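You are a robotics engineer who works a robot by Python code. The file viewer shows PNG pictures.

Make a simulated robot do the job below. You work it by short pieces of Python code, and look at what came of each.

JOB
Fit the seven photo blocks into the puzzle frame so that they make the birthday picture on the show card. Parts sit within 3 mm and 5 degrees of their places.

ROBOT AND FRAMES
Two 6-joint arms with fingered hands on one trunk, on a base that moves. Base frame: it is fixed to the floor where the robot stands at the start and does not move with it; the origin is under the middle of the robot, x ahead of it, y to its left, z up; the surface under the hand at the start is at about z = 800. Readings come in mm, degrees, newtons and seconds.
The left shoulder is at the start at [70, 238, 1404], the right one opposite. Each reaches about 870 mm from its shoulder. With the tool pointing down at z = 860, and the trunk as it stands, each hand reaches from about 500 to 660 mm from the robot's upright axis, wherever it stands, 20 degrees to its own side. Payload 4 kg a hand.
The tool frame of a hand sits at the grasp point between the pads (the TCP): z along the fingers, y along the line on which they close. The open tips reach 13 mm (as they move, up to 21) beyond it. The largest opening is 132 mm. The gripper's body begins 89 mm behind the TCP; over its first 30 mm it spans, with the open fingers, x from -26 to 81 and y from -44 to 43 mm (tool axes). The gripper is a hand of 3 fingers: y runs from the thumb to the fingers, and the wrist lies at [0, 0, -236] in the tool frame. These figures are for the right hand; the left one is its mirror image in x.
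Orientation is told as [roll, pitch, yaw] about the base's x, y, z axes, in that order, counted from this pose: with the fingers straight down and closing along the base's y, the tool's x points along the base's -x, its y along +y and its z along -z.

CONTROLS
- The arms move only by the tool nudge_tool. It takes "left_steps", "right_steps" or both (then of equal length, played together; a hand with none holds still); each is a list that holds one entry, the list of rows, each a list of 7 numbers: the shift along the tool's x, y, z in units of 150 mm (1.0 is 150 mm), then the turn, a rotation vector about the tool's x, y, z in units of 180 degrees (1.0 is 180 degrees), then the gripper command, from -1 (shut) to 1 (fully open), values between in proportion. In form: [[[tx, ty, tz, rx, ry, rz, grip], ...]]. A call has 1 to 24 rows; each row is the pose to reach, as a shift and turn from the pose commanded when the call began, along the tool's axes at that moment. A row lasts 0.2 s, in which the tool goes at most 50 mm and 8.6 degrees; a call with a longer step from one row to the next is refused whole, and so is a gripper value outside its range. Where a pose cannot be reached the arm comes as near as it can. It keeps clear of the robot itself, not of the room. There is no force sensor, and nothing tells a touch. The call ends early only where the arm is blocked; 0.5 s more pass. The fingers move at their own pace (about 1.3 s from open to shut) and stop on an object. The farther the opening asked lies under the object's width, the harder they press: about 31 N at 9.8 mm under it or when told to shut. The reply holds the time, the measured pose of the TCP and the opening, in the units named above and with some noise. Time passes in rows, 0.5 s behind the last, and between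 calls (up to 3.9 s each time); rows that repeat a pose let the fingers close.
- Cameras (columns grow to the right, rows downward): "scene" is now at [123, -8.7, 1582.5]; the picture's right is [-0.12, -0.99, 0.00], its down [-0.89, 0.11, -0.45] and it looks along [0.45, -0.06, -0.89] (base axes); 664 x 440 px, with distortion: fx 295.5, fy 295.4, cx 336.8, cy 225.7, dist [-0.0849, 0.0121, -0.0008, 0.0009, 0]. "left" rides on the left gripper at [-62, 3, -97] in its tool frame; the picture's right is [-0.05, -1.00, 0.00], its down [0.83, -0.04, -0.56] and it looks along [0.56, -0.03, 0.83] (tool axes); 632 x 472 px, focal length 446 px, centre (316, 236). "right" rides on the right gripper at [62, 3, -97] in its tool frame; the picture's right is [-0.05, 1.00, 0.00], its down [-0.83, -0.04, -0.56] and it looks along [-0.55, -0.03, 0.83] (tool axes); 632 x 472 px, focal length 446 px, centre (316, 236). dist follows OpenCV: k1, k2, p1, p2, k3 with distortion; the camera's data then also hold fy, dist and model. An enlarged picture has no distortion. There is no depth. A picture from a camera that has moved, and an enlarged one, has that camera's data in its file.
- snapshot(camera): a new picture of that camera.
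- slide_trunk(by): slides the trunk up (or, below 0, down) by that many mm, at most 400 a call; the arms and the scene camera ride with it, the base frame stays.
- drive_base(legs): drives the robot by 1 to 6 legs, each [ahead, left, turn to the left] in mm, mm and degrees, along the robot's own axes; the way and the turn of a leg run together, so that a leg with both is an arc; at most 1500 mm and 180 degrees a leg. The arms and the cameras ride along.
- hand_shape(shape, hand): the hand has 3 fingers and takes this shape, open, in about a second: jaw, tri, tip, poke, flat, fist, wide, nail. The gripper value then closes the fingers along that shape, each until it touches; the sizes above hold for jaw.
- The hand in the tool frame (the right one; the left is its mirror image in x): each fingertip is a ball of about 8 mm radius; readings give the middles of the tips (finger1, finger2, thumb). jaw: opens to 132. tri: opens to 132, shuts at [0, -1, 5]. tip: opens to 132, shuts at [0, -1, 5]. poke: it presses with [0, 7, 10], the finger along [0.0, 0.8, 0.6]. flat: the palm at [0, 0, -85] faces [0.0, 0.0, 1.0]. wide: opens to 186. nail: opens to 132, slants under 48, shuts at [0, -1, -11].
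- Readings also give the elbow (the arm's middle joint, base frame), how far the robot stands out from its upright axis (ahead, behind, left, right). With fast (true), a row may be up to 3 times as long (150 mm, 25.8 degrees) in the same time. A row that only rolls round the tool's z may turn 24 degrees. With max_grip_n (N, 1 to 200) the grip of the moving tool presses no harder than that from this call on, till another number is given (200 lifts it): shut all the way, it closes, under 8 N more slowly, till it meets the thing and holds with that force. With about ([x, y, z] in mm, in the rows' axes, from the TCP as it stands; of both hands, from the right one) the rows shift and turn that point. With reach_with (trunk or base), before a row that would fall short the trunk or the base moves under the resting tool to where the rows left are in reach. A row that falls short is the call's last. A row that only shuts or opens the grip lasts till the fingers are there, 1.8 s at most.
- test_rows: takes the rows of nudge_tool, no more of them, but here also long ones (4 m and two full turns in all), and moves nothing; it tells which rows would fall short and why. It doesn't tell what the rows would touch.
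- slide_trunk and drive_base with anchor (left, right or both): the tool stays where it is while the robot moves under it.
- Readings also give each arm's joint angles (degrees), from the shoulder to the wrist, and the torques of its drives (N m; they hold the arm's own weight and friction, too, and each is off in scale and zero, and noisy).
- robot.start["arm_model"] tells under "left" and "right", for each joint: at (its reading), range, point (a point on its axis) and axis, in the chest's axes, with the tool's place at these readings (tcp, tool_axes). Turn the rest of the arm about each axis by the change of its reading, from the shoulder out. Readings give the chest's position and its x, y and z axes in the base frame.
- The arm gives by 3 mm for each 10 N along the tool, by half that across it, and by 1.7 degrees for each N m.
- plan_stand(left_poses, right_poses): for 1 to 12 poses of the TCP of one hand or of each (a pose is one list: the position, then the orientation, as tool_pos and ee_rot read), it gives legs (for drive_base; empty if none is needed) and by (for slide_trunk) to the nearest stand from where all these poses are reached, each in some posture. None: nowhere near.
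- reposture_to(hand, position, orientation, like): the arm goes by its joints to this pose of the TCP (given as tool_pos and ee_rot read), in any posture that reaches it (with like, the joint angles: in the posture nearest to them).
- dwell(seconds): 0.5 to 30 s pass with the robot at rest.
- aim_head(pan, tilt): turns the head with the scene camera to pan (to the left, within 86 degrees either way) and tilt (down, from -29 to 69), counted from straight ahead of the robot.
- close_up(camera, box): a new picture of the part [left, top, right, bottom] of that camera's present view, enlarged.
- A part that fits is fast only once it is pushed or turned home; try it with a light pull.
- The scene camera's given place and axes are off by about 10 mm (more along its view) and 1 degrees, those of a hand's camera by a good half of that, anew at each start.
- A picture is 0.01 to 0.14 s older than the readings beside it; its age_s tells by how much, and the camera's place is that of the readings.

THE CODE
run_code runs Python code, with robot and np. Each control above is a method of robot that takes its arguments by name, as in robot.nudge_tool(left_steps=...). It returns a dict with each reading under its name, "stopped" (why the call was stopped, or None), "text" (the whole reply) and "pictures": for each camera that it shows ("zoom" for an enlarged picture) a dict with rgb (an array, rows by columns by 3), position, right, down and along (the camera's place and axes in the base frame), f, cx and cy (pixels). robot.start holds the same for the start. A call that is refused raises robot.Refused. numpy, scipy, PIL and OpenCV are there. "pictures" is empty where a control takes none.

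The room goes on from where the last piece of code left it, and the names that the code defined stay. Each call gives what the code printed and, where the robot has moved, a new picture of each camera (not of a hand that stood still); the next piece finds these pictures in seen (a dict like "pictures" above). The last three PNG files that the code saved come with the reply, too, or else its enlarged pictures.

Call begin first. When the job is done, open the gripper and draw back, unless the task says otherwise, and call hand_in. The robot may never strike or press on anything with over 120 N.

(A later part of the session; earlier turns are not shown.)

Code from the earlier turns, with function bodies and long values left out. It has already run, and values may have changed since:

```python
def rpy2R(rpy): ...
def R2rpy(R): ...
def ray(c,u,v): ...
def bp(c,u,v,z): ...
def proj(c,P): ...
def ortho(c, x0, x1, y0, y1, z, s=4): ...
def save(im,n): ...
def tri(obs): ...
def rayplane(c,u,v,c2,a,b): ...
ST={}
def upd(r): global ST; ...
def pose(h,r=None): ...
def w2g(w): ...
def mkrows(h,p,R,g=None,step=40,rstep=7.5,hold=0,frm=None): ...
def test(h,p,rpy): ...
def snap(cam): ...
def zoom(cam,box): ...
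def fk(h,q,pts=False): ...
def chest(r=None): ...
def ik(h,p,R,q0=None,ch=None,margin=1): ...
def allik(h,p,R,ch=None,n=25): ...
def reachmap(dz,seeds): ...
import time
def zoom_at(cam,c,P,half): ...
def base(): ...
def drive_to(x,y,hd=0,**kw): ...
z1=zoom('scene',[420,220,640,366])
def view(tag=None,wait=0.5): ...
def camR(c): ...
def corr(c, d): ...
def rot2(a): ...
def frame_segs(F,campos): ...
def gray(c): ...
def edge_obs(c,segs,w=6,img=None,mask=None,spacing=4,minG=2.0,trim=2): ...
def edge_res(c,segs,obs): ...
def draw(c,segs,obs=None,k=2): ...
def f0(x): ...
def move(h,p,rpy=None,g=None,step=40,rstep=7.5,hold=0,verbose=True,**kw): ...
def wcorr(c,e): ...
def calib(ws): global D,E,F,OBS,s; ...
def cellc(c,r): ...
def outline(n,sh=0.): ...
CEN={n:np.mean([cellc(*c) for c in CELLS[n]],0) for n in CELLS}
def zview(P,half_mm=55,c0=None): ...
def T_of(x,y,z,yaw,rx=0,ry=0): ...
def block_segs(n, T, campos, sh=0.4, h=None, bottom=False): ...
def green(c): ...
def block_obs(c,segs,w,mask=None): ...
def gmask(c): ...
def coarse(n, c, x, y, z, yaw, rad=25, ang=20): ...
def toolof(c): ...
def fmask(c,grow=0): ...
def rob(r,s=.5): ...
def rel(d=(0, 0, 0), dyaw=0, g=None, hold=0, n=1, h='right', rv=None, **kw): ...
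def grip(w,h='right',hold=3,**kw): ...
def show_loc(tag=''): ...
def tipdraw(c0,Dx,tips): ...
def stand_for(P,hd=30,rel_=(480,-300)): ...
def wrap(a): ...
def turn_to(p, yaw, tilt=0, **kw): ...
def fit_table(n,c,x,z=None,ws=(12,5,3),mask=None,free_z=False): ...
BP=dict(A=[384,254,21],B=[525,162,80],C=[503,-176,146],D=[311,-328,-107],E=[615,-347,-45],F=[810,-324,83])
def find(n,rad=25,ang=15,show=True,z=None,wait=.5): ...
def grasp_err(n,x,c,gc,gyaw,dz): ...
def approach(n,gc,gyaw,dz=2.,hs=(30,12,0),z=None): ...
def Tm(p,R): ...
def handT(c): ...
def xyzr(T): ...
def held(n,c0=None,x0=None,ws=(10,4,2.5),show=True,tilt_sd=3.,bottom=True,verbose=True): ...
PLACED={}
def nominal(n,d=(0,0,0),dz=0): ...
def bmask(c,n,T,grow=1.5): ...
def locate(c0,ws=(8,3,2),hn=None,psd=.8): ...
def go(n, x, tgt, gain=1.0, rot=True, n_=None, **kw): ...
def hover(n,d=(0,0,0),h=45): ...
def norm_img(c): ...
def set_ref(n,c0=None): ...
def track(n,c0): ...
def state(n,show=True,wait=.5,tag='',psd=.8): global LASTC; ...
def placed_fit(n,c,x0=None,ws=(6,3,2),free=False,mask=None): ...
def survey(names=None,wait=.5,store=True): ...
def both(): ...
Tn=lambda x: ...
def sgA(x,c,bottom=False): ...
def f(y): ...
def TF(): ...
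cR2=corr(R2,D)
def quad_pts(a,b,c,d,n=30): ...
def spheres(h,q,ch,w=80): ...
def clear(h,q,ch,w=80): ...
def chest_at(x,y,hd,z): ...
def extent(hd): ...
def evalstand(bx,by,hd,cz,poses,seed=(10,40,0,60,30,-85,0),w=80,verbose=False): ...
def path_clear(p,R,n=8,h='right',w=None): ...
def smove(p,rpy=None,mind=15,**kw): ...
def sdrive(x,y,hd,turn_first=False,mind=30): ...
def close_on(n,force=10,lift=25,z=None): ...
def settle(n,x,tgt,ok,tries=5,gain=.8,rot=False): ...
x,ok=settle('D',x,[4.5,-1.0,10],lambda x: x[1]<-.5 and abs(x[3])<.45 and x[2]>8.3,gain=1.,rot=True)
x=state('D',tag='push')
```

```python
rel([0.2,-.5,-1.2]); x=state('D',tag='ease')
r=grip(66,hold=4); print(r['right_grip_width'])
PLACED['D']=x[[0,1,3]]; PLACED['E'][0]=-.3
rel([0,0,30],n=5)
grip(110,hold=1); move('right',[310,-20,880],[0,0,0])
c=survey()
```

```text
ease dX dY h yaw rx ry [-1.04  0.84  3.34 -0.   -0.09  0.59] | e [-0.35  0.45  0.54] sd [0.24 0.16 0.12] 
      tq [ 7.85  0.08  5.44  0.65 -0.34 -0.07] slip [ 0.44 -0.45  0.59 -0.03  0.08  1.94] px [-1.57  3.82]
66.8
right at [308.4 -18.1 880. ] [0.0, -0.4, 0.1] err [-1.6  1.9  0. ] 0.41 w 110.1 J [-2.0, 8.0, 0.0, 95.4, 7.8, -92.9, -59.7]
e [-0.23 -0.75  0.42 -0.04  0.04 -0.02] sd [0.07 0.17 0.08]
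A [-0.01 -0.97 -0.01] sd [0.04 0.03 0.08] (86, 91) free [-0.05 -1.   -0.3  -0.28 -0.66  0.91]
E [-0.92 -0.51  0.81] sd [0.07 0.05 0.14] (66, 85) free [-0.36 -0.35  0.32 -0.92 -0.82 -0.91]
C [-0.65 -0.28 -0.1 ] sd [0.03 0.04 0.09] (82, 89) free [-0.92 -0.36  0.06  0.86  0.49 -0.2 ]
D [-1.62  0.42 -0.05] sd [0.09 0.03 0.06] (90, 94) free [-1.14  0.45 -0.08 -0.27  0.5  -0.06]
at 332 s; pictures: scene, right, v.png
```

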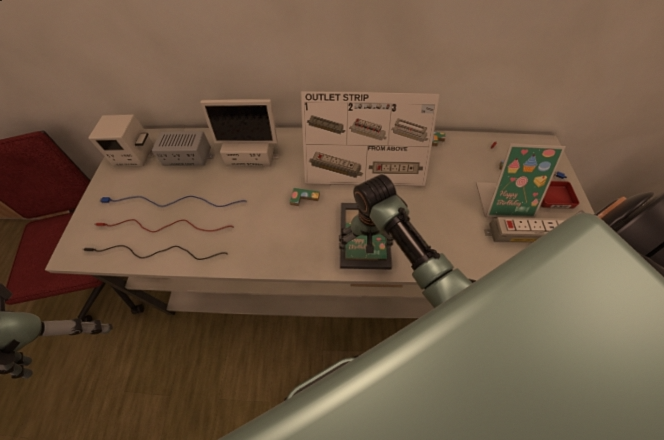

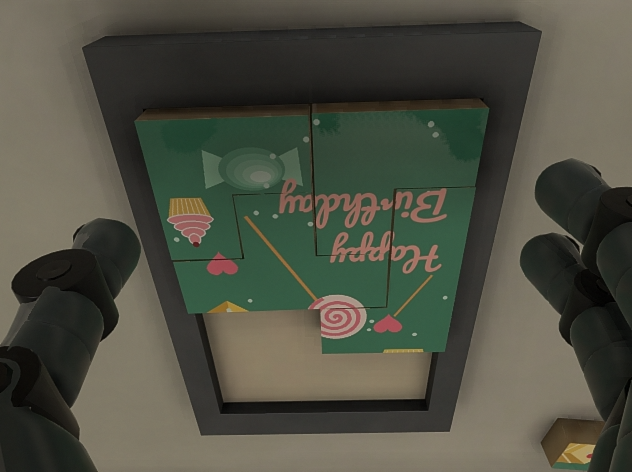

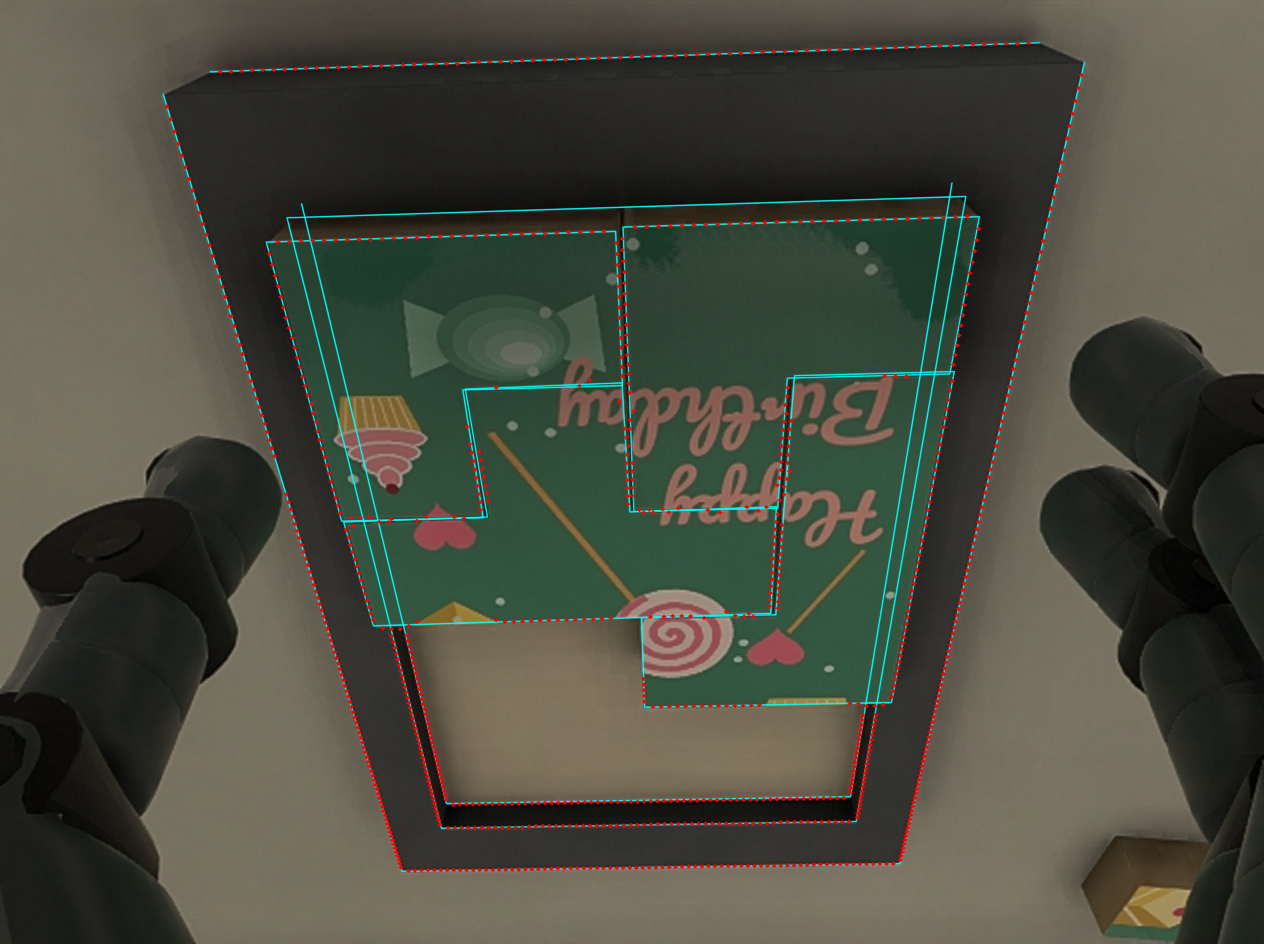

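```python
grip(48,hold=1)
smove([330,-30,915],[0,0,-70])
sdrive(-64,160,30)
smove([510,175,890],[0,0,-100])
x,c=find('B',rad=25,ang=10)
tgt=np.r_[x[:2]+rot2(x[2])@(np.array([42,-45])-CEN['B']),820]; w_=path_clear(tgt,[0,0,x[2]-180]); print(tgt,w_)
assert w_[0][0]>12 and w_[1]<1
approach('B',(42,-45),180,2.)
```

```text
clearance (233, 'outlet', 'finger') ik 0.0 [  1.  13.   0.  97.  13. -99.  11.]
right at [329.9 -30.2 914. ] [-0.4, 0.1, -70.2] err [-0.1 -0.2 -1. ] 0.46 w 48.1 J [0.8, 13.0, 0.0, 97.9, 13.4, -98.7, 11.6]
drive clearance (126, 'outlet', 'finger', 'right') front 233
base [-70.7 160.6  29.7] stands [500.0, 267.0, 518.0, 365.0] R [450.1, 102.4, 915.0] L [112.4, 676.2, 1101.8]
clearance (67, 'outlet', 'finger') ik 0.0 [ 18.   4.   0.  73.   4. -91.  38.]
right at [512.6 176.  893.8] [0.2, 0.0, -100.0] err [2.6 1.  3.8] 0.2 w 48.1 J [17.3, 4.3, 0.0, 74.5, 3.9, -91.6, 38.5]
B x,y,yaw,z [527.27 175.17  80.28 816.7 ] inliers (114, 115)
[532.89 163.55 820.  ] ((14, 'outlet', 'finger'), np.float64(4.630485595629789e-12), array([ 24.27,   5.81,   0.  ,  50.61,   5.52, -75.03,  35.52]))
right at [533.6 161.2 859. ] [-0.3, -0.2, -99.9] err [ 0.71 -2.35 -0.8 ] 0.4 w 48.1 J [21.1, 6.6, 0.0, 62.7, 6.2, -84.3, 36.5]
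B x,y,yaw,z [527.23 174.45  80.24 816.63] inliers (108, 108)
  step [ -0.27   1.87 -10.1 ] [ 0.27 -0.33  0.15]
B x,y,yaw,z [525.97 174.26  80.21 816.97] inliers (104, 104)
  step [  0.62  -1.34 -16.83] [-0.32  0.1   0.12]
B x,y,yaw,z [527.18 173.95  80.25 817.42] inliers (98, 98)
  step [ -1.3    1.36 -12.51] [-0.22  0.05 -0.35]
B x,y,yaw,z [525.8  173.86  80.24 817.36] inliers (103, 104)
  left [-0.67 -0.63  0.76] [ 0.38 -0.1   0.17]
B x,y,yaw,z [527.56 176.03  80.22 817.42] inliers (101, 102)
  left [-0.43 -0.83 -0.03] [-0.12 -0.04  0.14]
at 348 s; pictures: scene, right, left, v.png
```

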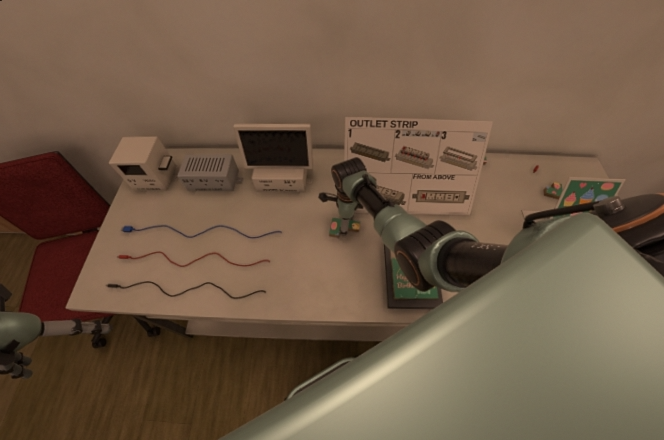

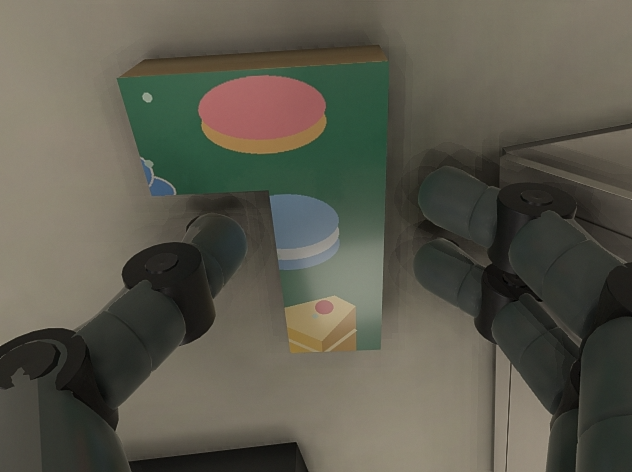

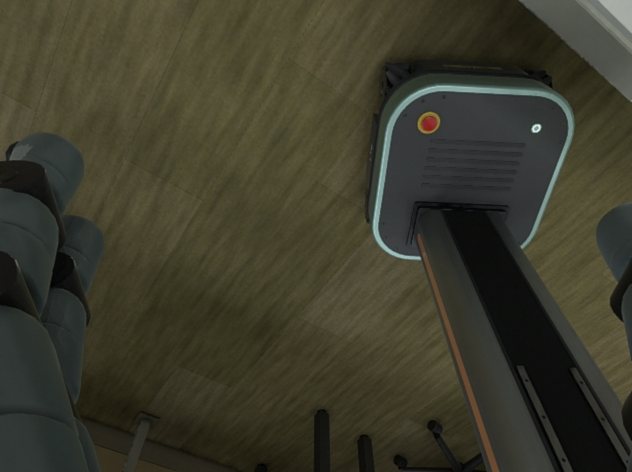

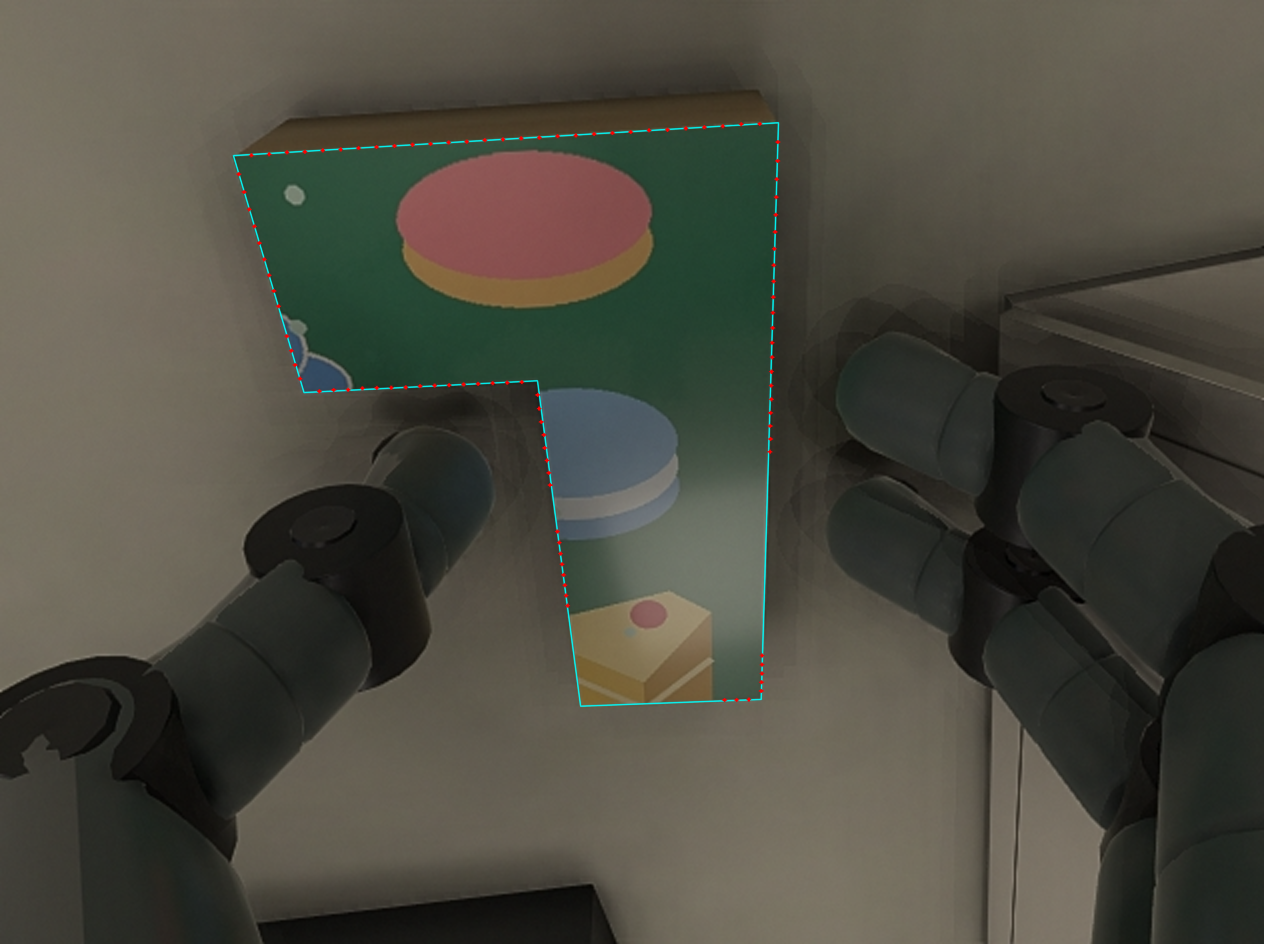

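```python
close_on('B',10)
rel([-70,0,55],n=4)
sdrive(-165,-20,30)
hover('B',(2,4,0),45)
x=state('B')
```

```text
B x,y,yaw,z [527.56 176.02  80.21 817.41] inliers (101, 102)
before [  -9.58   -7.81   -2.07 -179.86   -0.06    0.11]
27.1 [[12.3, 22.7, 5.5], [-12.1, 22.9, 4.5], [0.0, -19.3, 2.9]]
closed [  -9.8    -5.95   -1.55 -179.14    0.99    0.06] [ 6.76 -0.61]
lifted [  -9.82   -5.93   -1.68 -179.13    1.08    0.47] [ 6.78 -0.24]
held B [  -9.82   -6.     -1.75 -179.14    1.08    0.36] sd [0.03 0.03 0.08 0.06 0.2  0.12] inl 82 82 w 26.9
HELD [  -9.82   -5.93   -1.68 -179.13    1.08    0.47] 8
drive clearance (127, 'outlet', 'finger', 'right') front 226
base [-156.8  -21.3   29.8] stands [528.0, 265.0, 517.0, 313.0] R [371.9, -15.6, 901.6] L [17.3, 493.9, 1103.2]
right at [423.8 -66.2 900. ] [0.0, 0.0, 177.6] err [1.87 0.08 1.  ] 0.28 w 28.1 J [11.6, 13.1, 0.0, 81.9, 12.9, -93.6, 120.5]
right at [420.1 -66.6 877.2] [1.1, 0.3, 178.1] err [-1.83 -0.32  0.53] 0.29 w 28.1 J [11.7, 11.7, 0.0, 77.8, 10.4, -89.9, 119.5]
 dX dY h yaw rx ry [ 2.52  3.41 45.56  0.12 -1.46  0.47] | e [ 0.22 -2.33  0.27] sd [0.09 0.2  0.12] 
      tq [ 9.02  2.72  6.94  0.11  0.17 -0.11] slip [-0.07 -0.48 -0.1  -0.06 -1.53  0.29] px [-1.35 -0.71]
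at 362 s; pictures: scene, right, left, v.png
```

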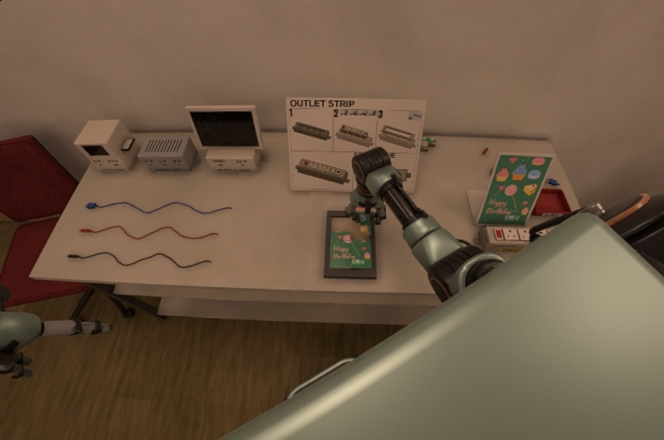

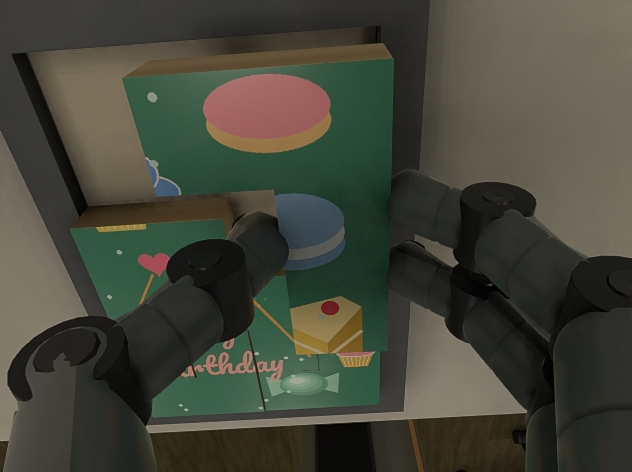

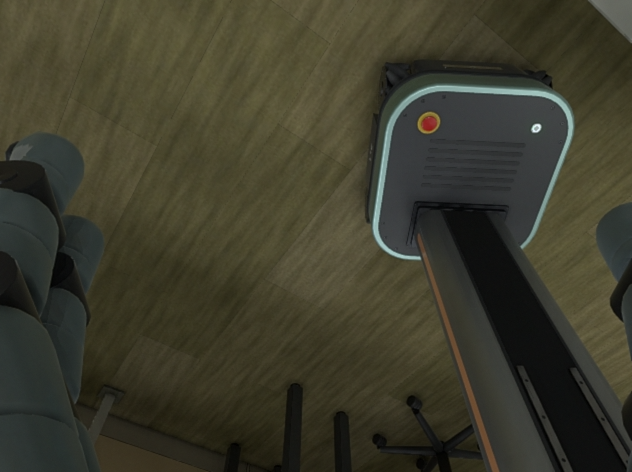

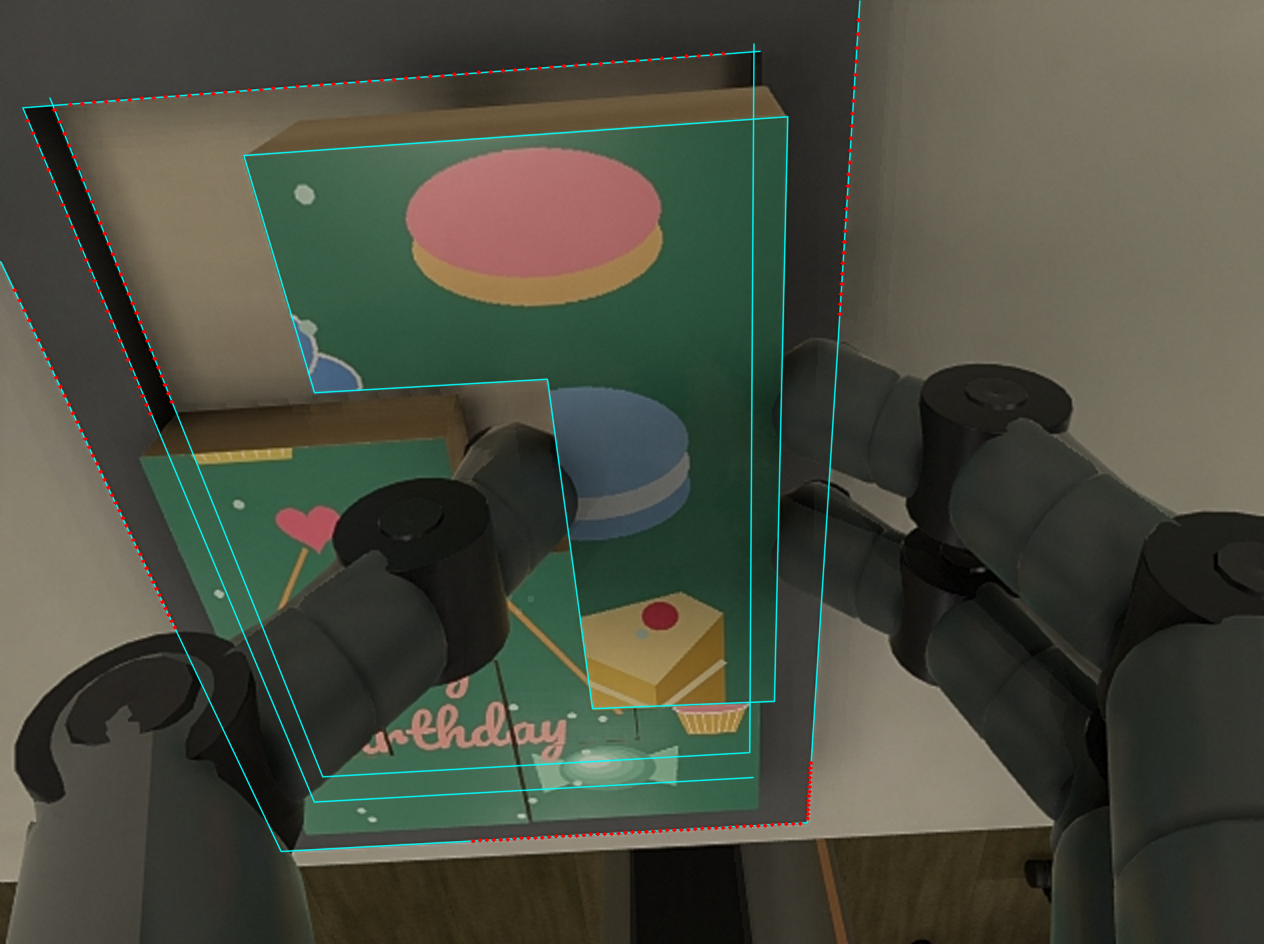

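```python
print(ST['right_fingertips'],ST['right_grip_width'])
go('B',x,[2,4,23],n_=4); x=state('B',tag=23)
go('B',x,[1.5,4,11],n_=3); x=state('B',tag=11)
print(ST['right_fingertips'],ST['right_grip_width'])
x,ok=settle('B',x,[-1.2,3.5,10],lambda x: x[0]<-.5 and abs(x[3])<.45 and x[2]>8.3 and abs(x[4])<.7 and abs(x[5])<.7,gain=1.,rot=True)
if ok:
    rel([0,0,-4],n=2); x=state('B',tag='down')
```

```text
[[11.5, 21.5, 4.0], [-11.6, 21.4, 3.9], [0.2, -20.8, 4.2]] 28.1
23 dX dY h yaw rx ry [ 2.94  4.25 23.58  0.11 -0.32 -0.3 ] | e [-0.38 -0.   -0.37] sd [0.1  0.18 0.12] 
      tq [ 8.66  2.06  6.99  0.15  0.16 -0.12] slip [-0.07 -0.47 -0.08 -0.05 -1.58  0.29] px [-1.33 -0.73]
11 dX dY h yaw rx ry [ 0.8   3.48  9.78  0.11  0.17 -0.2 ] | e [ 0.07  0.03 -1.  ] sd [0.13 0.2  0.14] 
      tq [ 9.22  2.59  6.73  0.16  0.17 -0.1 ] slip [-0.07 -0.47 -0.09 -0.05 -1.54  0.33] px [-1.32 -0.72]
[[11.5, 21.5, 4.0], [-11.6, 21.4, 3.9], [0.2, -20.8, 4.2]] 28.1
adj dX dY h yaw rx ry [-1.36  3.86  9.77 -0.28  0.06  0.22] | e [ 0.22 -0.87  0.43] sd [0.13 0.2  0.14] 
      tq [ 8.8   1.95  6.52  0.22  0.12 -0.11] slip [-0.08 -0.48 -0.05  0.04 -1.55  0.24] px [-1.59 -0.63]
down dX dY h yaw rx ry [-1.18  4.48  5.37 -0.36  0.03  0.3 ] | e [ 1.28 -0.36  0.43] sd [0.12 0.2  0.14] 
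      tq [ 8.97  1.93  6.79  0.17  0.18 -0.08] slip [-0.08 -0.46 -0.07 -0.04 -1.59  0.3 ] px [-1.31 -0.73]
at 367 s; pictures: scene, right, v.png
```

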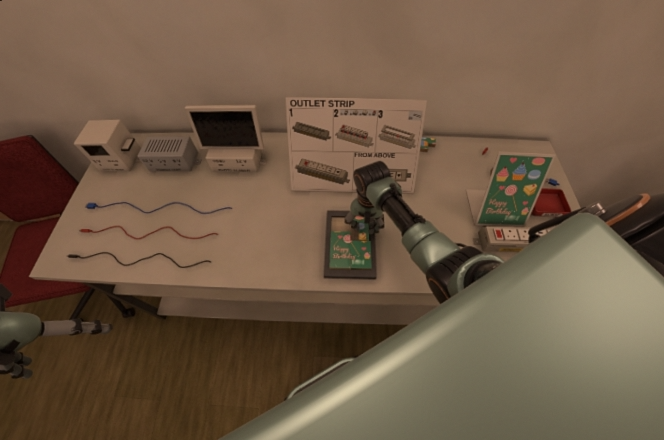

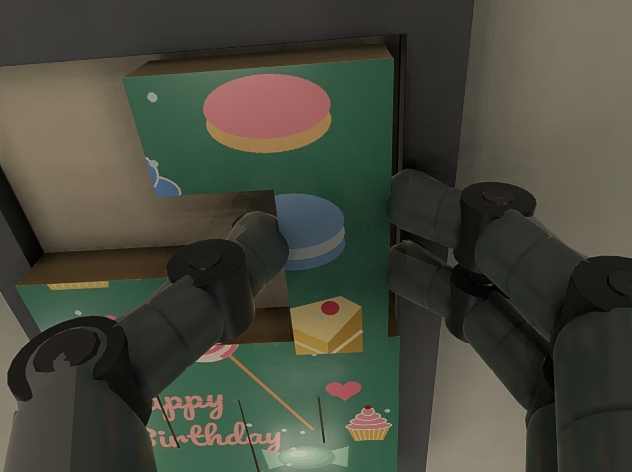

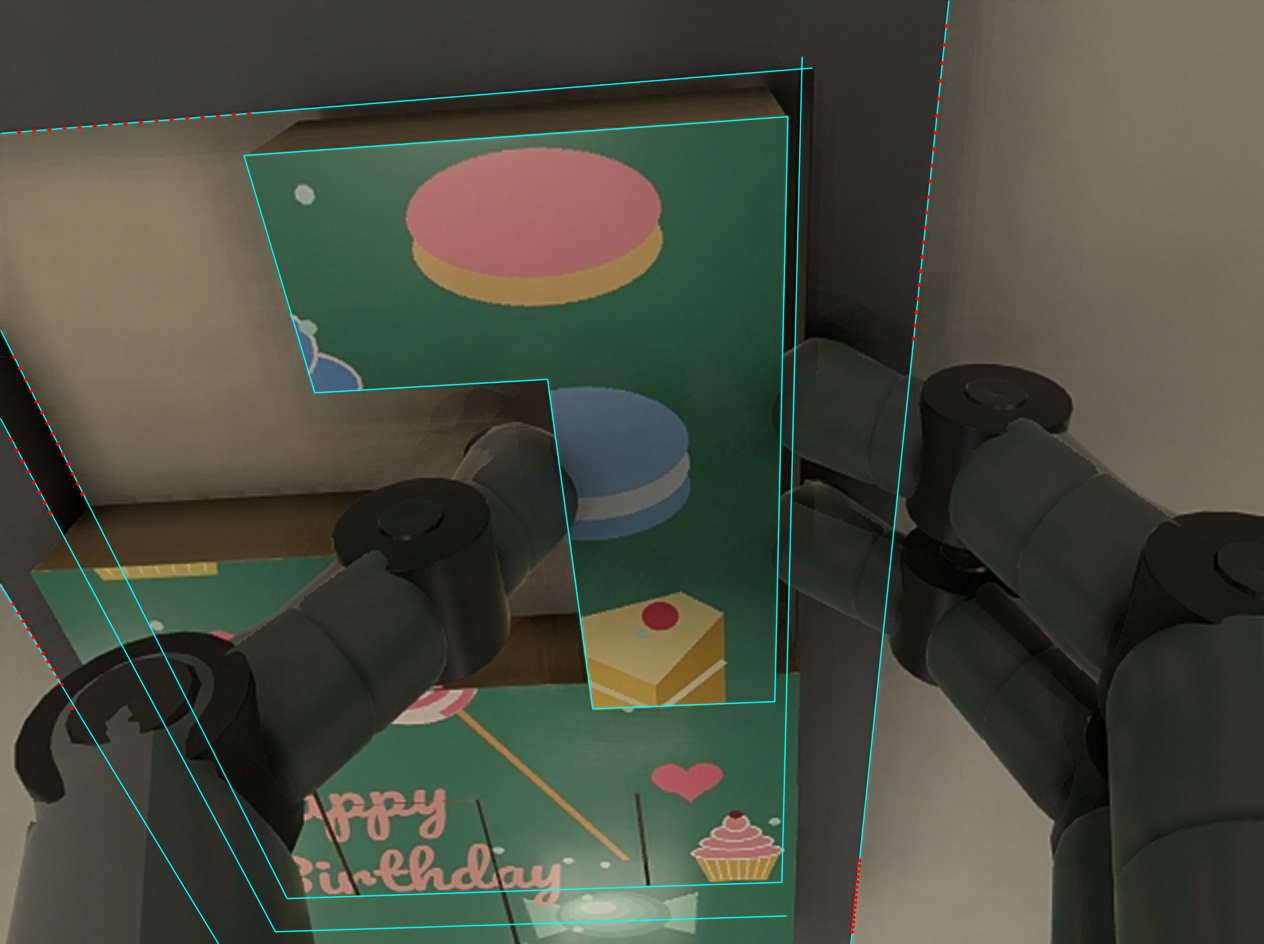

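```python
go('B',x,[0,1,3.0],n_=2); x=state('B',tag='slide')
x,ok=settle('B',x,[.8,-.9,2.8],lambda x: x[0]>.3 and x[1]<-.4,tries=3,gain=.9)
r=grip(35,hold=4); print(r['right_grip_width'])
PLACED['B']=x[[0,1,3]]
rel([0,0,30],n=5)
grip(110,hold=1); move('right',[455,-25,885],[0,0,-180])
c=survey()
```

```text
slide dX dY h yaw rx ry [-0.45  1.76  3.17  0.17  0.08 -0.08] | e [-0.03  0.18 -0.59] sd [0.12 0.2  0.16] 
      tq [ 8.94  1.98  6.6   0.15  0.17 -0.11] slip [-0.07 -0.46 -0.1  -0.04 -1.53  0.32] px [-1.28 -0.69]
adj dX dY h yaw rx ry [ 0.61 -0.83  3.42  0.05  0.1   0.7 ] | e [ 1.16 -1.29 -0.56] sd [0.13 0.2  0.18] 
      tq [10.02  3.27  6.96 -0.27  0.53 -0.15] slip [ 0.08 -0.58 -0.16 -0.17 -1.47  1.1 ] px [-1.44 -0.73]
35.2
right at [458.5 -22.4 883.4] [0.0, -0.1, 179.9] err [ 3.5  2.6 -1.6] 0.14 w 109.8 J [22.2, 8.3, 0.0, 65.5, 7.8, -87.9, 116.6]
e [-0.86 -0.72  0.52  0.01  0.05 -0.03] sd [0.07 0.19 0.08]
A [ 0.   -1.    0.06] sd [0.1  0.05 0.15] (81, 87) free [-1.4  -1.45 -0.1  -1.21  0.11  0.74]
E [-0.65 -0.55  0.2 ] sd [0.07 0.05 0.14] (72, 93) free [-0.77 -0.64 -0.79  0.49  1.27  1.58]
C [-1.08  0.05 -0.42] sd [0.2  0.07 0.22] (36, 42) free [ 3.93 -0.65  0.65  2.52 -0.38  1.57]
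D [-0.85  0.38 -0.27] sd [0.07 0.03 0.07] (99, 102) free [-0.34  0.48 -0.74 -0.44  0.57 -1.64]
B [ 0.39 -0.88 -0.03] sd [0.04 0.03 0.06] (135, 135) free [ 0.43 -0.8   0.06  0.09 -0.69 -0.26]
at 376 s; pictures: scene, right, v.png
```

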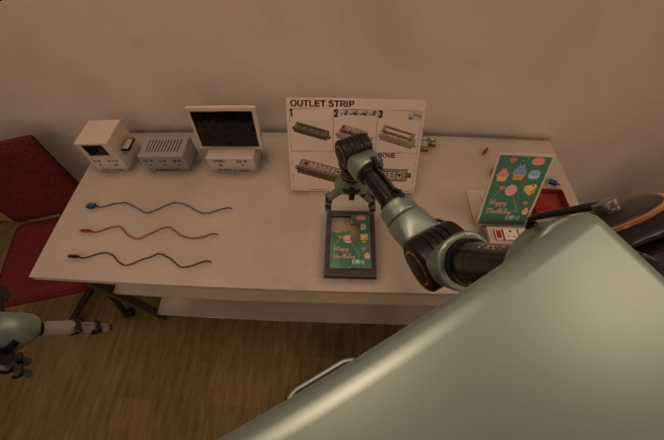

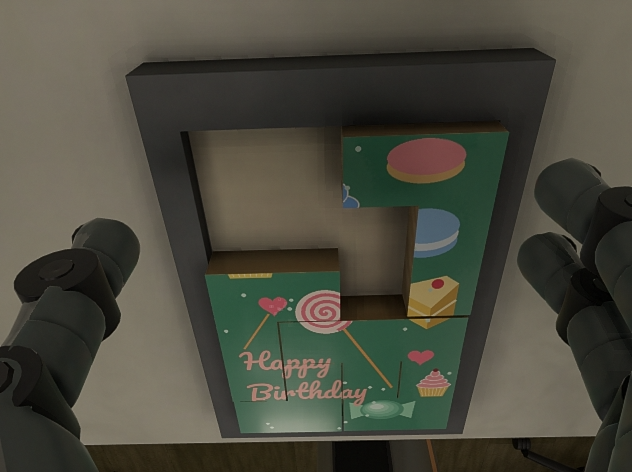

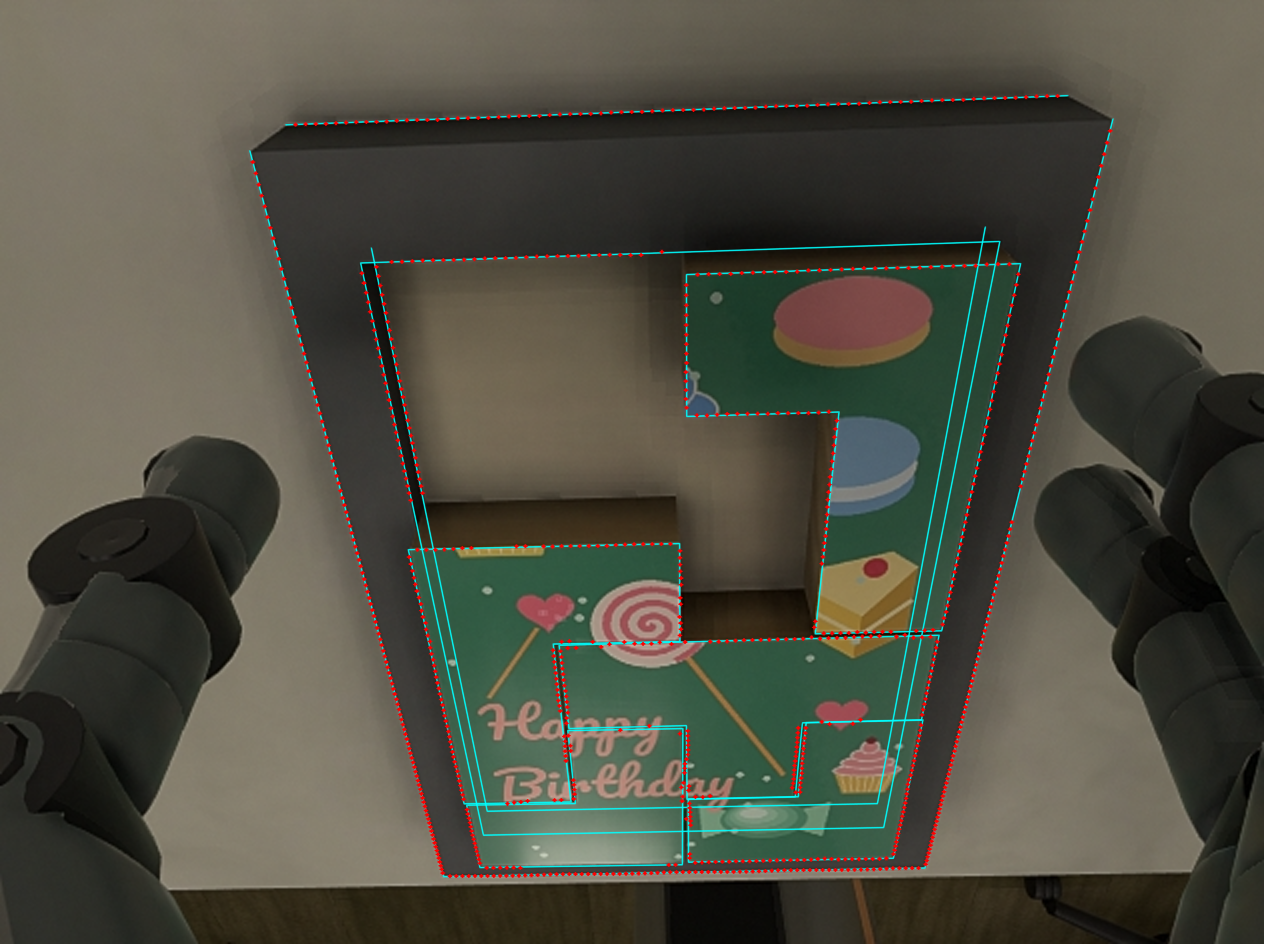

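```python
print('chair wheels',[bp(z1,*p,30).round() for p in [(410,255),(522,198),(288,152)]],'seat',bp(z1,640,245,470).round(),bp(z1,420,80,470).round())
PG=np.r_[np.array(BP['G'][:2])+rot2(162)@(np.array([47,45])-CEN['G'])]; print(PG)
t=time.time(); res=[]
for hd in [55,65,75,85]:
    bx=243-extent(hd)
    for by in [-440,-500,-560,-620,-680]:
        for cz in [1380,1410,1440]:
            ps=[([*PG,zz],[0,0,162]) for zz in (820,900,990)]
            r=evalstand(bx,by,hd,cz,ps,seed=(-10,50,0,55,60,-65,130),w=48)
            if r: res.append((r[0],hd,round(bx),round(by),cz,r[1][0].round().tolist(),r[1][-1].round().tolist()))
res.sort(key=lambda r:-r[0][0]); print(len(res),time.time()-t)
for r in res[:25]: print('  ',r)
```

```text
chair wheels [array([   38., -1144.,    30.]), array([  119., -1438.,    30.]), array([ 280., -987.,   30.])] seat [  -25. -1141.   470.] [ 273. -945.  470.]
[ 682.03 -590.07]
14 10.50956416130066
   ((47, 'show', 'fore'), 55, -52, -620, 1440, [38.0, 33.0, 0.0, 11.0, 31.0, -58.0, 124.0], [13.0, 50.0, 0.0, 71.0, 48.0, -90.0, 148.0])
   ((44, 'show', 'fore'), 65, -35, -620, 1440, [5.0, 45.0, 0.0, 44.0, 52.0, -63.0, 139.0], [-40.0, 90.0, 0.0, 81.0, 97.0, -51.0, 161.0])
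   ((43, 'show', 'fore'), 65, -35, -680, 1440, [16.0, 39.0, 0.0, 38.0, 42.0, -65.0, 139.0], [-5.0, 64.0, 0.0, 78.0, 65.0, -80.0, 162.0])
   ((42, 'show', 'fore'), 65, -35, -680, 1380, [6.0, 47.0, 0.0, 58.0, 49.0, -74.0, 149.0], [-13.0, 78.0, 0.0, 84.0, 79.0, -76.0, 167.0])
   ((42, 'show', 'fore'), 65, -35, -680, 1410, [10.0, 43.0, 0.0, 49.0, 46.0, -70.0, 145.0], [-8.0, 70.0, 0.0, 81.0, 71.0, -79.0, 165.0])
   ((38, 'show', 'fore'), 55, -52, -500, 1440, [16.0, 43.0, 0.0, 30.0, 48.0, -62.0, 121.0], [-16.0, 73.0, 0.0, 74.0, 78.0, -70.0, 147.0])
   ((38, 'show', 'fore'), 55, -52, -560, 1440, [23.0, 38.0, 0.0, 28.0, 40.0, -63.0, 125.0], [0.0, 60.0, 0.0, 74.0, 61.0, -82.0, 149.0])
   ((38, 'show', 'fore'), 55, -52, -680, 1410, [36.0, 30.0, 0.0, 24.0, 26.0, -67.0, 133.0], [24.0, 43.0, 0.0, 69.0, 39.0, -98.0, 149.0])
   ((31, 'show', 'fore'), 55, -52, -620, 1410, [24.0, 36.0, 0.0, 38.0, 35.0, -70.0, 133.0], [13.0, 53.0, 0.0, 74.0, 51.0, -93.0, 151.0])
   ((30, 'show', 'fore'), 55, -52, -500, 1410, [7.0, 47.0, 0.0, 44.0, 52.0, -67.0, 128.0], [-31.0, 88.0, 0.0, 78.0, 95.0, -59.0, 149.0])
   ((29, 'show', 'fore'), 55, -52, -560, 1410, [15.0, 42.0, 0.0, 43.0, 43.0, -69.0, 132.0], [-2.0, 65.0, 0.0, 77.0, 66.0, -83.0, 151.0])
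   ((28, 'show', 'fore'), 55, -52, -680, 1380, [29.0, 32.0, 0.0, 40.0, 29.0, -76.0, 138.0], [24.0, 45.0, 0.0, 72.0, 41.0, -102.0, 150.0])
   ((25, 'show', 'fore'), 55, -52, -560, 1380, [10.0, 45.0, 0.0, 53.0, 47.0, -74.0, 136.0], [-4.0, 71.0, 0.0, 80.0, 72.0, -83.0, 154.0])
   ((25, 'show', 'fore'), 55, -52, -620, 1380, [19.0, 39.0, 0.0, 48.0, 37.0, -76.0, 138.0], [13.0, 56.0, 0.0, 78.0, 54.0, -96.0, 153.0])
at 376 s; pictures: none, as the robot has not moved
```

```python
grip(50,hold=1)
smove([380,-50,985],[0,0,-180])
sdrive(-150,-21,65,turn_first=True)
sdrive(-100,-620,65)
upd(robot.aim_head(pan=-65,tilt=50))
S=snap('scene')
for cz in [1440,1490]:
    print(cz); evalstand(-37,-625,65,cz,[([430,-330,1000],[0,0,-150]),([600,-345,1000],[0,0,-150]),([660,-370,1000],[0,0,-180]),([690,-420,990],[0,0,-198]),([690,-500,990],[0,0,-198]),([690,-590,990],[0,0,-198]),([690,-590,900],[0,0,-198]),([*PG,820],[0,0,-198])],seed=ST['right_joint angles'],w=50,verbose=True)
```

```text
clearance (121, 'outlet', 'cam') ik 0.0 [   8.   11.    0.  102.   11. -110.  122.]
right at [377.1 -55.2 984.3] [0.0, -0.1, 179.9] err [-2.9 -5.2 -0.7] 0.14 w 49.9 J [7.3, 11.6, 0.0, 103.3, 12.3, -110.3, 122.9]
drive clearance (224, 'outlet', 'cam', 'right') front 146
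base [-155.8  -22.9   65.1] stands [526.0, 270.0, 519.0, 360.0] R [296.9, 259.4, 984.0] L [-313.2, 501.2, 1101.3]
base [-148.8  -23.2   65.2] stands [525.0, 269.0, 519.0, 360.0] R [302.7, 259.3, 983.3] L [-306.5, 502.7, 1102.7]
drive clearance (121, 'strip', 'finger', 'right') front 178
base [-104.8 -617.3   65.2] stands [525.0, 249.0, 517.0, 361.0] R [350.1, -332.7, 983.8] L [-260.5, -90.4, 1103.1]
1440
unreach [430, -330, 1000] 3.2769661804811365 [  11.     12.65    0.    101.92   13.67 -112.    127.9 ]
1490
[430, -330, 1000] [   9.   11.    0.   95.   11. -105.  126.] (90, 'show', 'finger')
[600, -345, 1000] [ 24.  28.   0.  67.  25. -93. 114.] (56, 'outlet', 'cam')
[660, -370, 1000] [ 30.  33.   0.  53.  28. -88. 136.] (60, 'outlet', 'finger')
[690, -420, 990] [ 27.  38.   0.  51.  33. -85. 150.] (76, 'wall', 'cam')
[690, -500, 990] [ 10.  49.   0.  63.  48. -82. 153.] (74, 'wall', 'cam')
[690, -590, 990] [-12.  63.   0.  70.  68. -70. 154.] (71, 'wall', 'cam')
[690, -590, 900] [  3.  48.   0.  50.  54. -67. 141.] (71, 'wall', 'cam')
unreach [np.float64(682.0288473495633), np.float64(-590.0728710617005), 820] 6.069321813224577 [ 24.29  38.11   0.    10.76  46.01 -50.07 122.  ]
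at 392 s; pictures: scene, right, left
```

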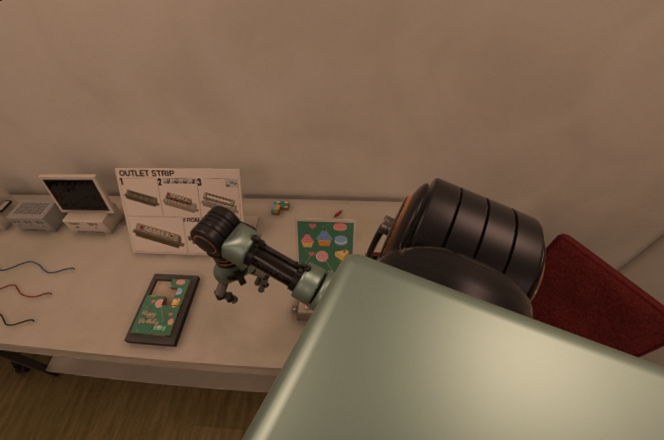

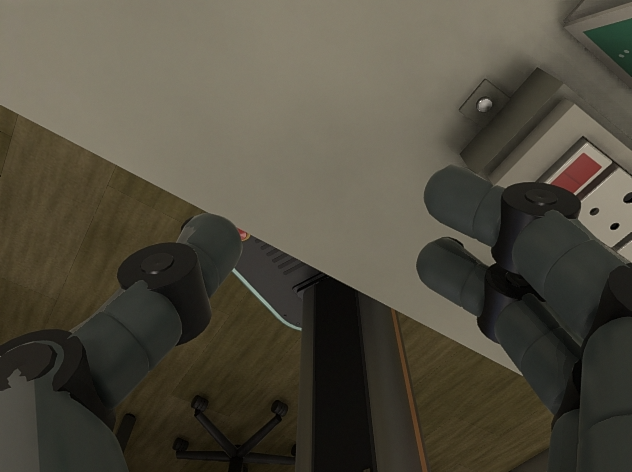

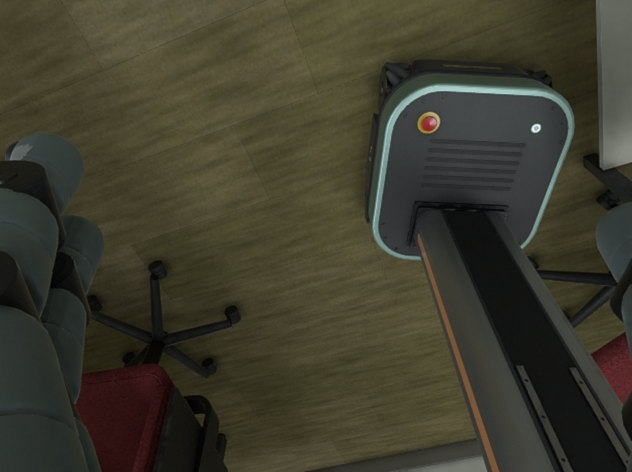

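```python
Lc=seen['left']; z=zoom('left',[470,20,632,260]); save(z['rgb'],'z1.png')
for zz in [60,120,180,240]:
    print(zz,'shelf',bp(Lc,597,10,zz).round(),bp(Lc,601,166,zz).round(),'base',bp(Lc,573,120,zz).round(),bp(Lc,552,78,zz).round(),bp(Lc,553,200,zz).round())
print('leg foot',bp(Lc,584,160,0).round(),'chair wheel',bp(Lc,533,263,30).round(),'back chair',bp(Lc,233,314,30).round(),bp(Lc,157,270,30).round(),bp(Lc,165,368,480).round())
print('shelf corner',tri([(Lc,601,167),(cR2,61,42),(z1,232,166)]))
```

```text
60 shelf [ 307. -400.   60.] [ 299. -816.   60.] base [ 237. -650.   60.] [ 196. -519.   60.] [ 165. -878.   60.]
120 shelf [ 278. -381.  120.] [ 271. -775.  120.] base [ 212. -618.  120.] [ 174. -493.  120.] [ 143. -834.  120.]
180 shelf [ 250. -361.  180.] [ 242. -734.  180.] base [ 187. -585.  180.] [ 151. -468.  180.] [ 122. -789.  180.]
240 shelf [ 221. -342.  240.] [ 214. -692.  240.] base [ 162. -553.  240.] [ 128. -442.  240.] [ 101. -745.  240.]
leg foot [ 282. -819.    0.] chair wheel [   91. -1121.    30.] back chair [-930. -959.   30.] [-1072.  -688.    30.] [-900. -700.  480.]
shelf corner (array([ 253.18, -768.06,  150.85]), [[-0.9, 4.2], [-0.6, -4.5], [-6.9, -5.8]])
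at 392 s; pictures: z1.png
```

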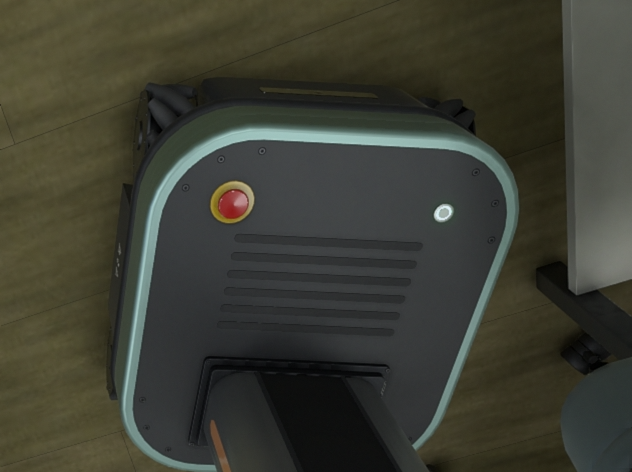

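```python
for cz in [1400,1420,1440]:
    print(cz); evalstand(-50,-630,65,cz,[([690,-590,900],[0,0,-198]),([*PG,820],[0,0,-198])],seed=(0,50,0,50,54,-67,141),w=50,verbose=True)
upd(robot.slide_trunk(by=42))
sdrive(-50,-630,65)
smove([430,-330,1000],[0,0,-150])
smove([600,-345,1000],[0,0,-150],step=30)
smove([660,-370,1000],[0,0,-180],step=25)
```

```text
1400
[690, -590, 900] [ -6.  61.   0.  66.  65. -73. 151.] (71, 'wall', 'cam')
[np.float64(682.0288473495633), np.float64(-590.0728710617005), 820] [  3.  49.   0.  50.  54. -68. 142.] (40, 'show', 'fore')
1420
[690, -590, 900] [ -3.  57.   0.  62.  62. -72. 149.] (71, 'wall', 'cam')
[np.float64(682.0288473495633), np.float64(-590.0728710617005), 820] [  7.  46.   0.  43.  51. -66. 138.] (40, 'show', 'fore')
1440
[690, -590, 900] [ -0.  54.   0.  58.  59. -71. 146.] (71, 'wall', 'cam')
[np.float64(682.0288473495633), np.float64(-590.0728710617005), 820] [ 13.  43.   0.  35.  49. -63. 134.] (41, 'show', 'fore')
drive clearance (108, 'show', 'finger', 'right') front 228
base [ -50.5 -627.    65.2] stands [527.0, 252.0, 511.0, 365.0] R [408.1, -345.8, 1024.0] L [-199.8, -104.9, 1145.9]
clearance (91, 'show', 'finger') ik 0.0 [  11.   13.    0.   94.   13. -104.  126.]
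right at [ 429.8 -330.8  999.9] [0.1, -0.3, -150.2] err [-0.2 -0.8 -0.1] 0.37 w 49.9 J [10.4, 13.0, 0.0, 94.5, 13.3, -104.9, 126.5]
clearance (34, 'show', 'finger') ik 0.0 [ 26.  29.   0.  63.  26. -93. 113.]
right at [ 601.3 -344.6  999.4] [-0.1, 0.3, -150.1] err [ 1.3  0.4 -0.6] 0.33 w 49.9 J [25.6, 29.0, 0.0, 64.8, 26.0, -92.8, 113.5]
clearance (55, 'outlet', 'cam') ik 0.0 [ 33.  33.   0.  49.  27. -87. 134.]
right at [ 661.5 -371.3  997.2] [0.2, 0.1, -179.8] err [ 1.5 -1.3 -2.8] 0.3 w 49.9 J [32.3, 33.1, 0.0, 50.2, 27.4, -87.4, 134.6]
at 400 s; pictures: scene, right, left
```

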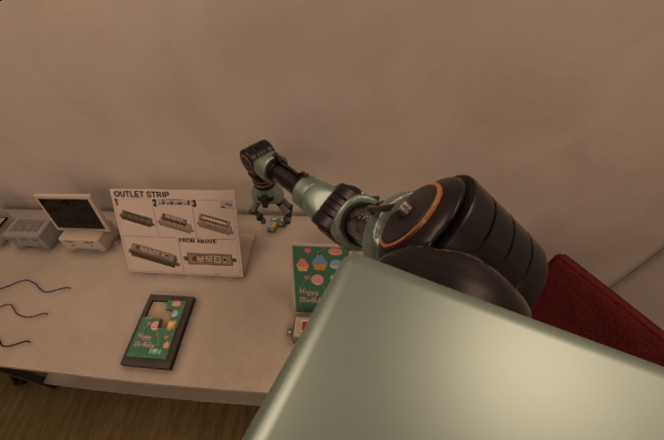

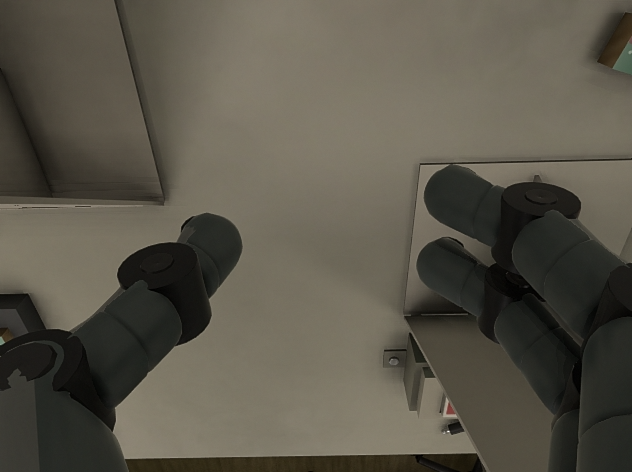

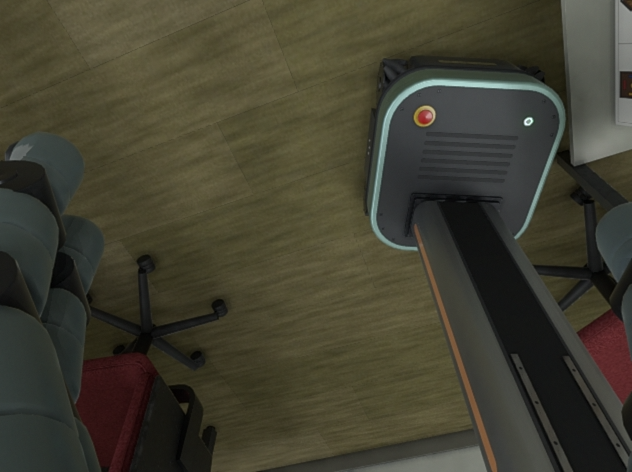

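```python
smove([690,-420,990],[0,0,-198],step=25)
smove([695,-590,980],[0,0,-198],step=25)
smove([695,-590,945],[0,0,-198],step=20)
x,c=find('G',rad=25,ang=12)
```

```text
clearance (64, 'outlet', 'finger') ik 0.0 [ 31.  38.   0.  46.  32. -84. 148.]
right at [ 688.4 -417.3  992. ] [-0.1, -0.1, 161.9] err [-1.6  2.7  2. ] 0.17 w 49.9 J [29.3, 38.5, 0.0, 48.5, 33.1, -84.9, 148.9]
clearance (66, 'wall', 'cam') ik 0.0 [ -5.  60.   0.  64.  65. -72. 150.]
right at [ 695.5 -590.3  982. ] [-0.2, 0.0, 162.0] err [ 0.5 -0.3  2. ] 0.2 w 49.9 J [-6.7, 60.9, 0.0, 64.7, 66.1, -71.6, 150.1]
clearance (66, 'wall', 'cam') ik 0.0 [  0.  54.   0.  56.  59. -71. 145.]
right at [ 696.3 -591.9  943.6] [-0.1, -0.1, 162.0] err [ 1.3 -1.9 -1.4] 0.14 w 49.9 J [-0.6, 54.4, 0.0, 56.5, 59.5, -70.6, 144.8]
G x,y,yaw,z [ 670.67 -582.64  162.61  816.68] inliers (89, 92)
at 404 s; pictures: scene, right, v.png
```

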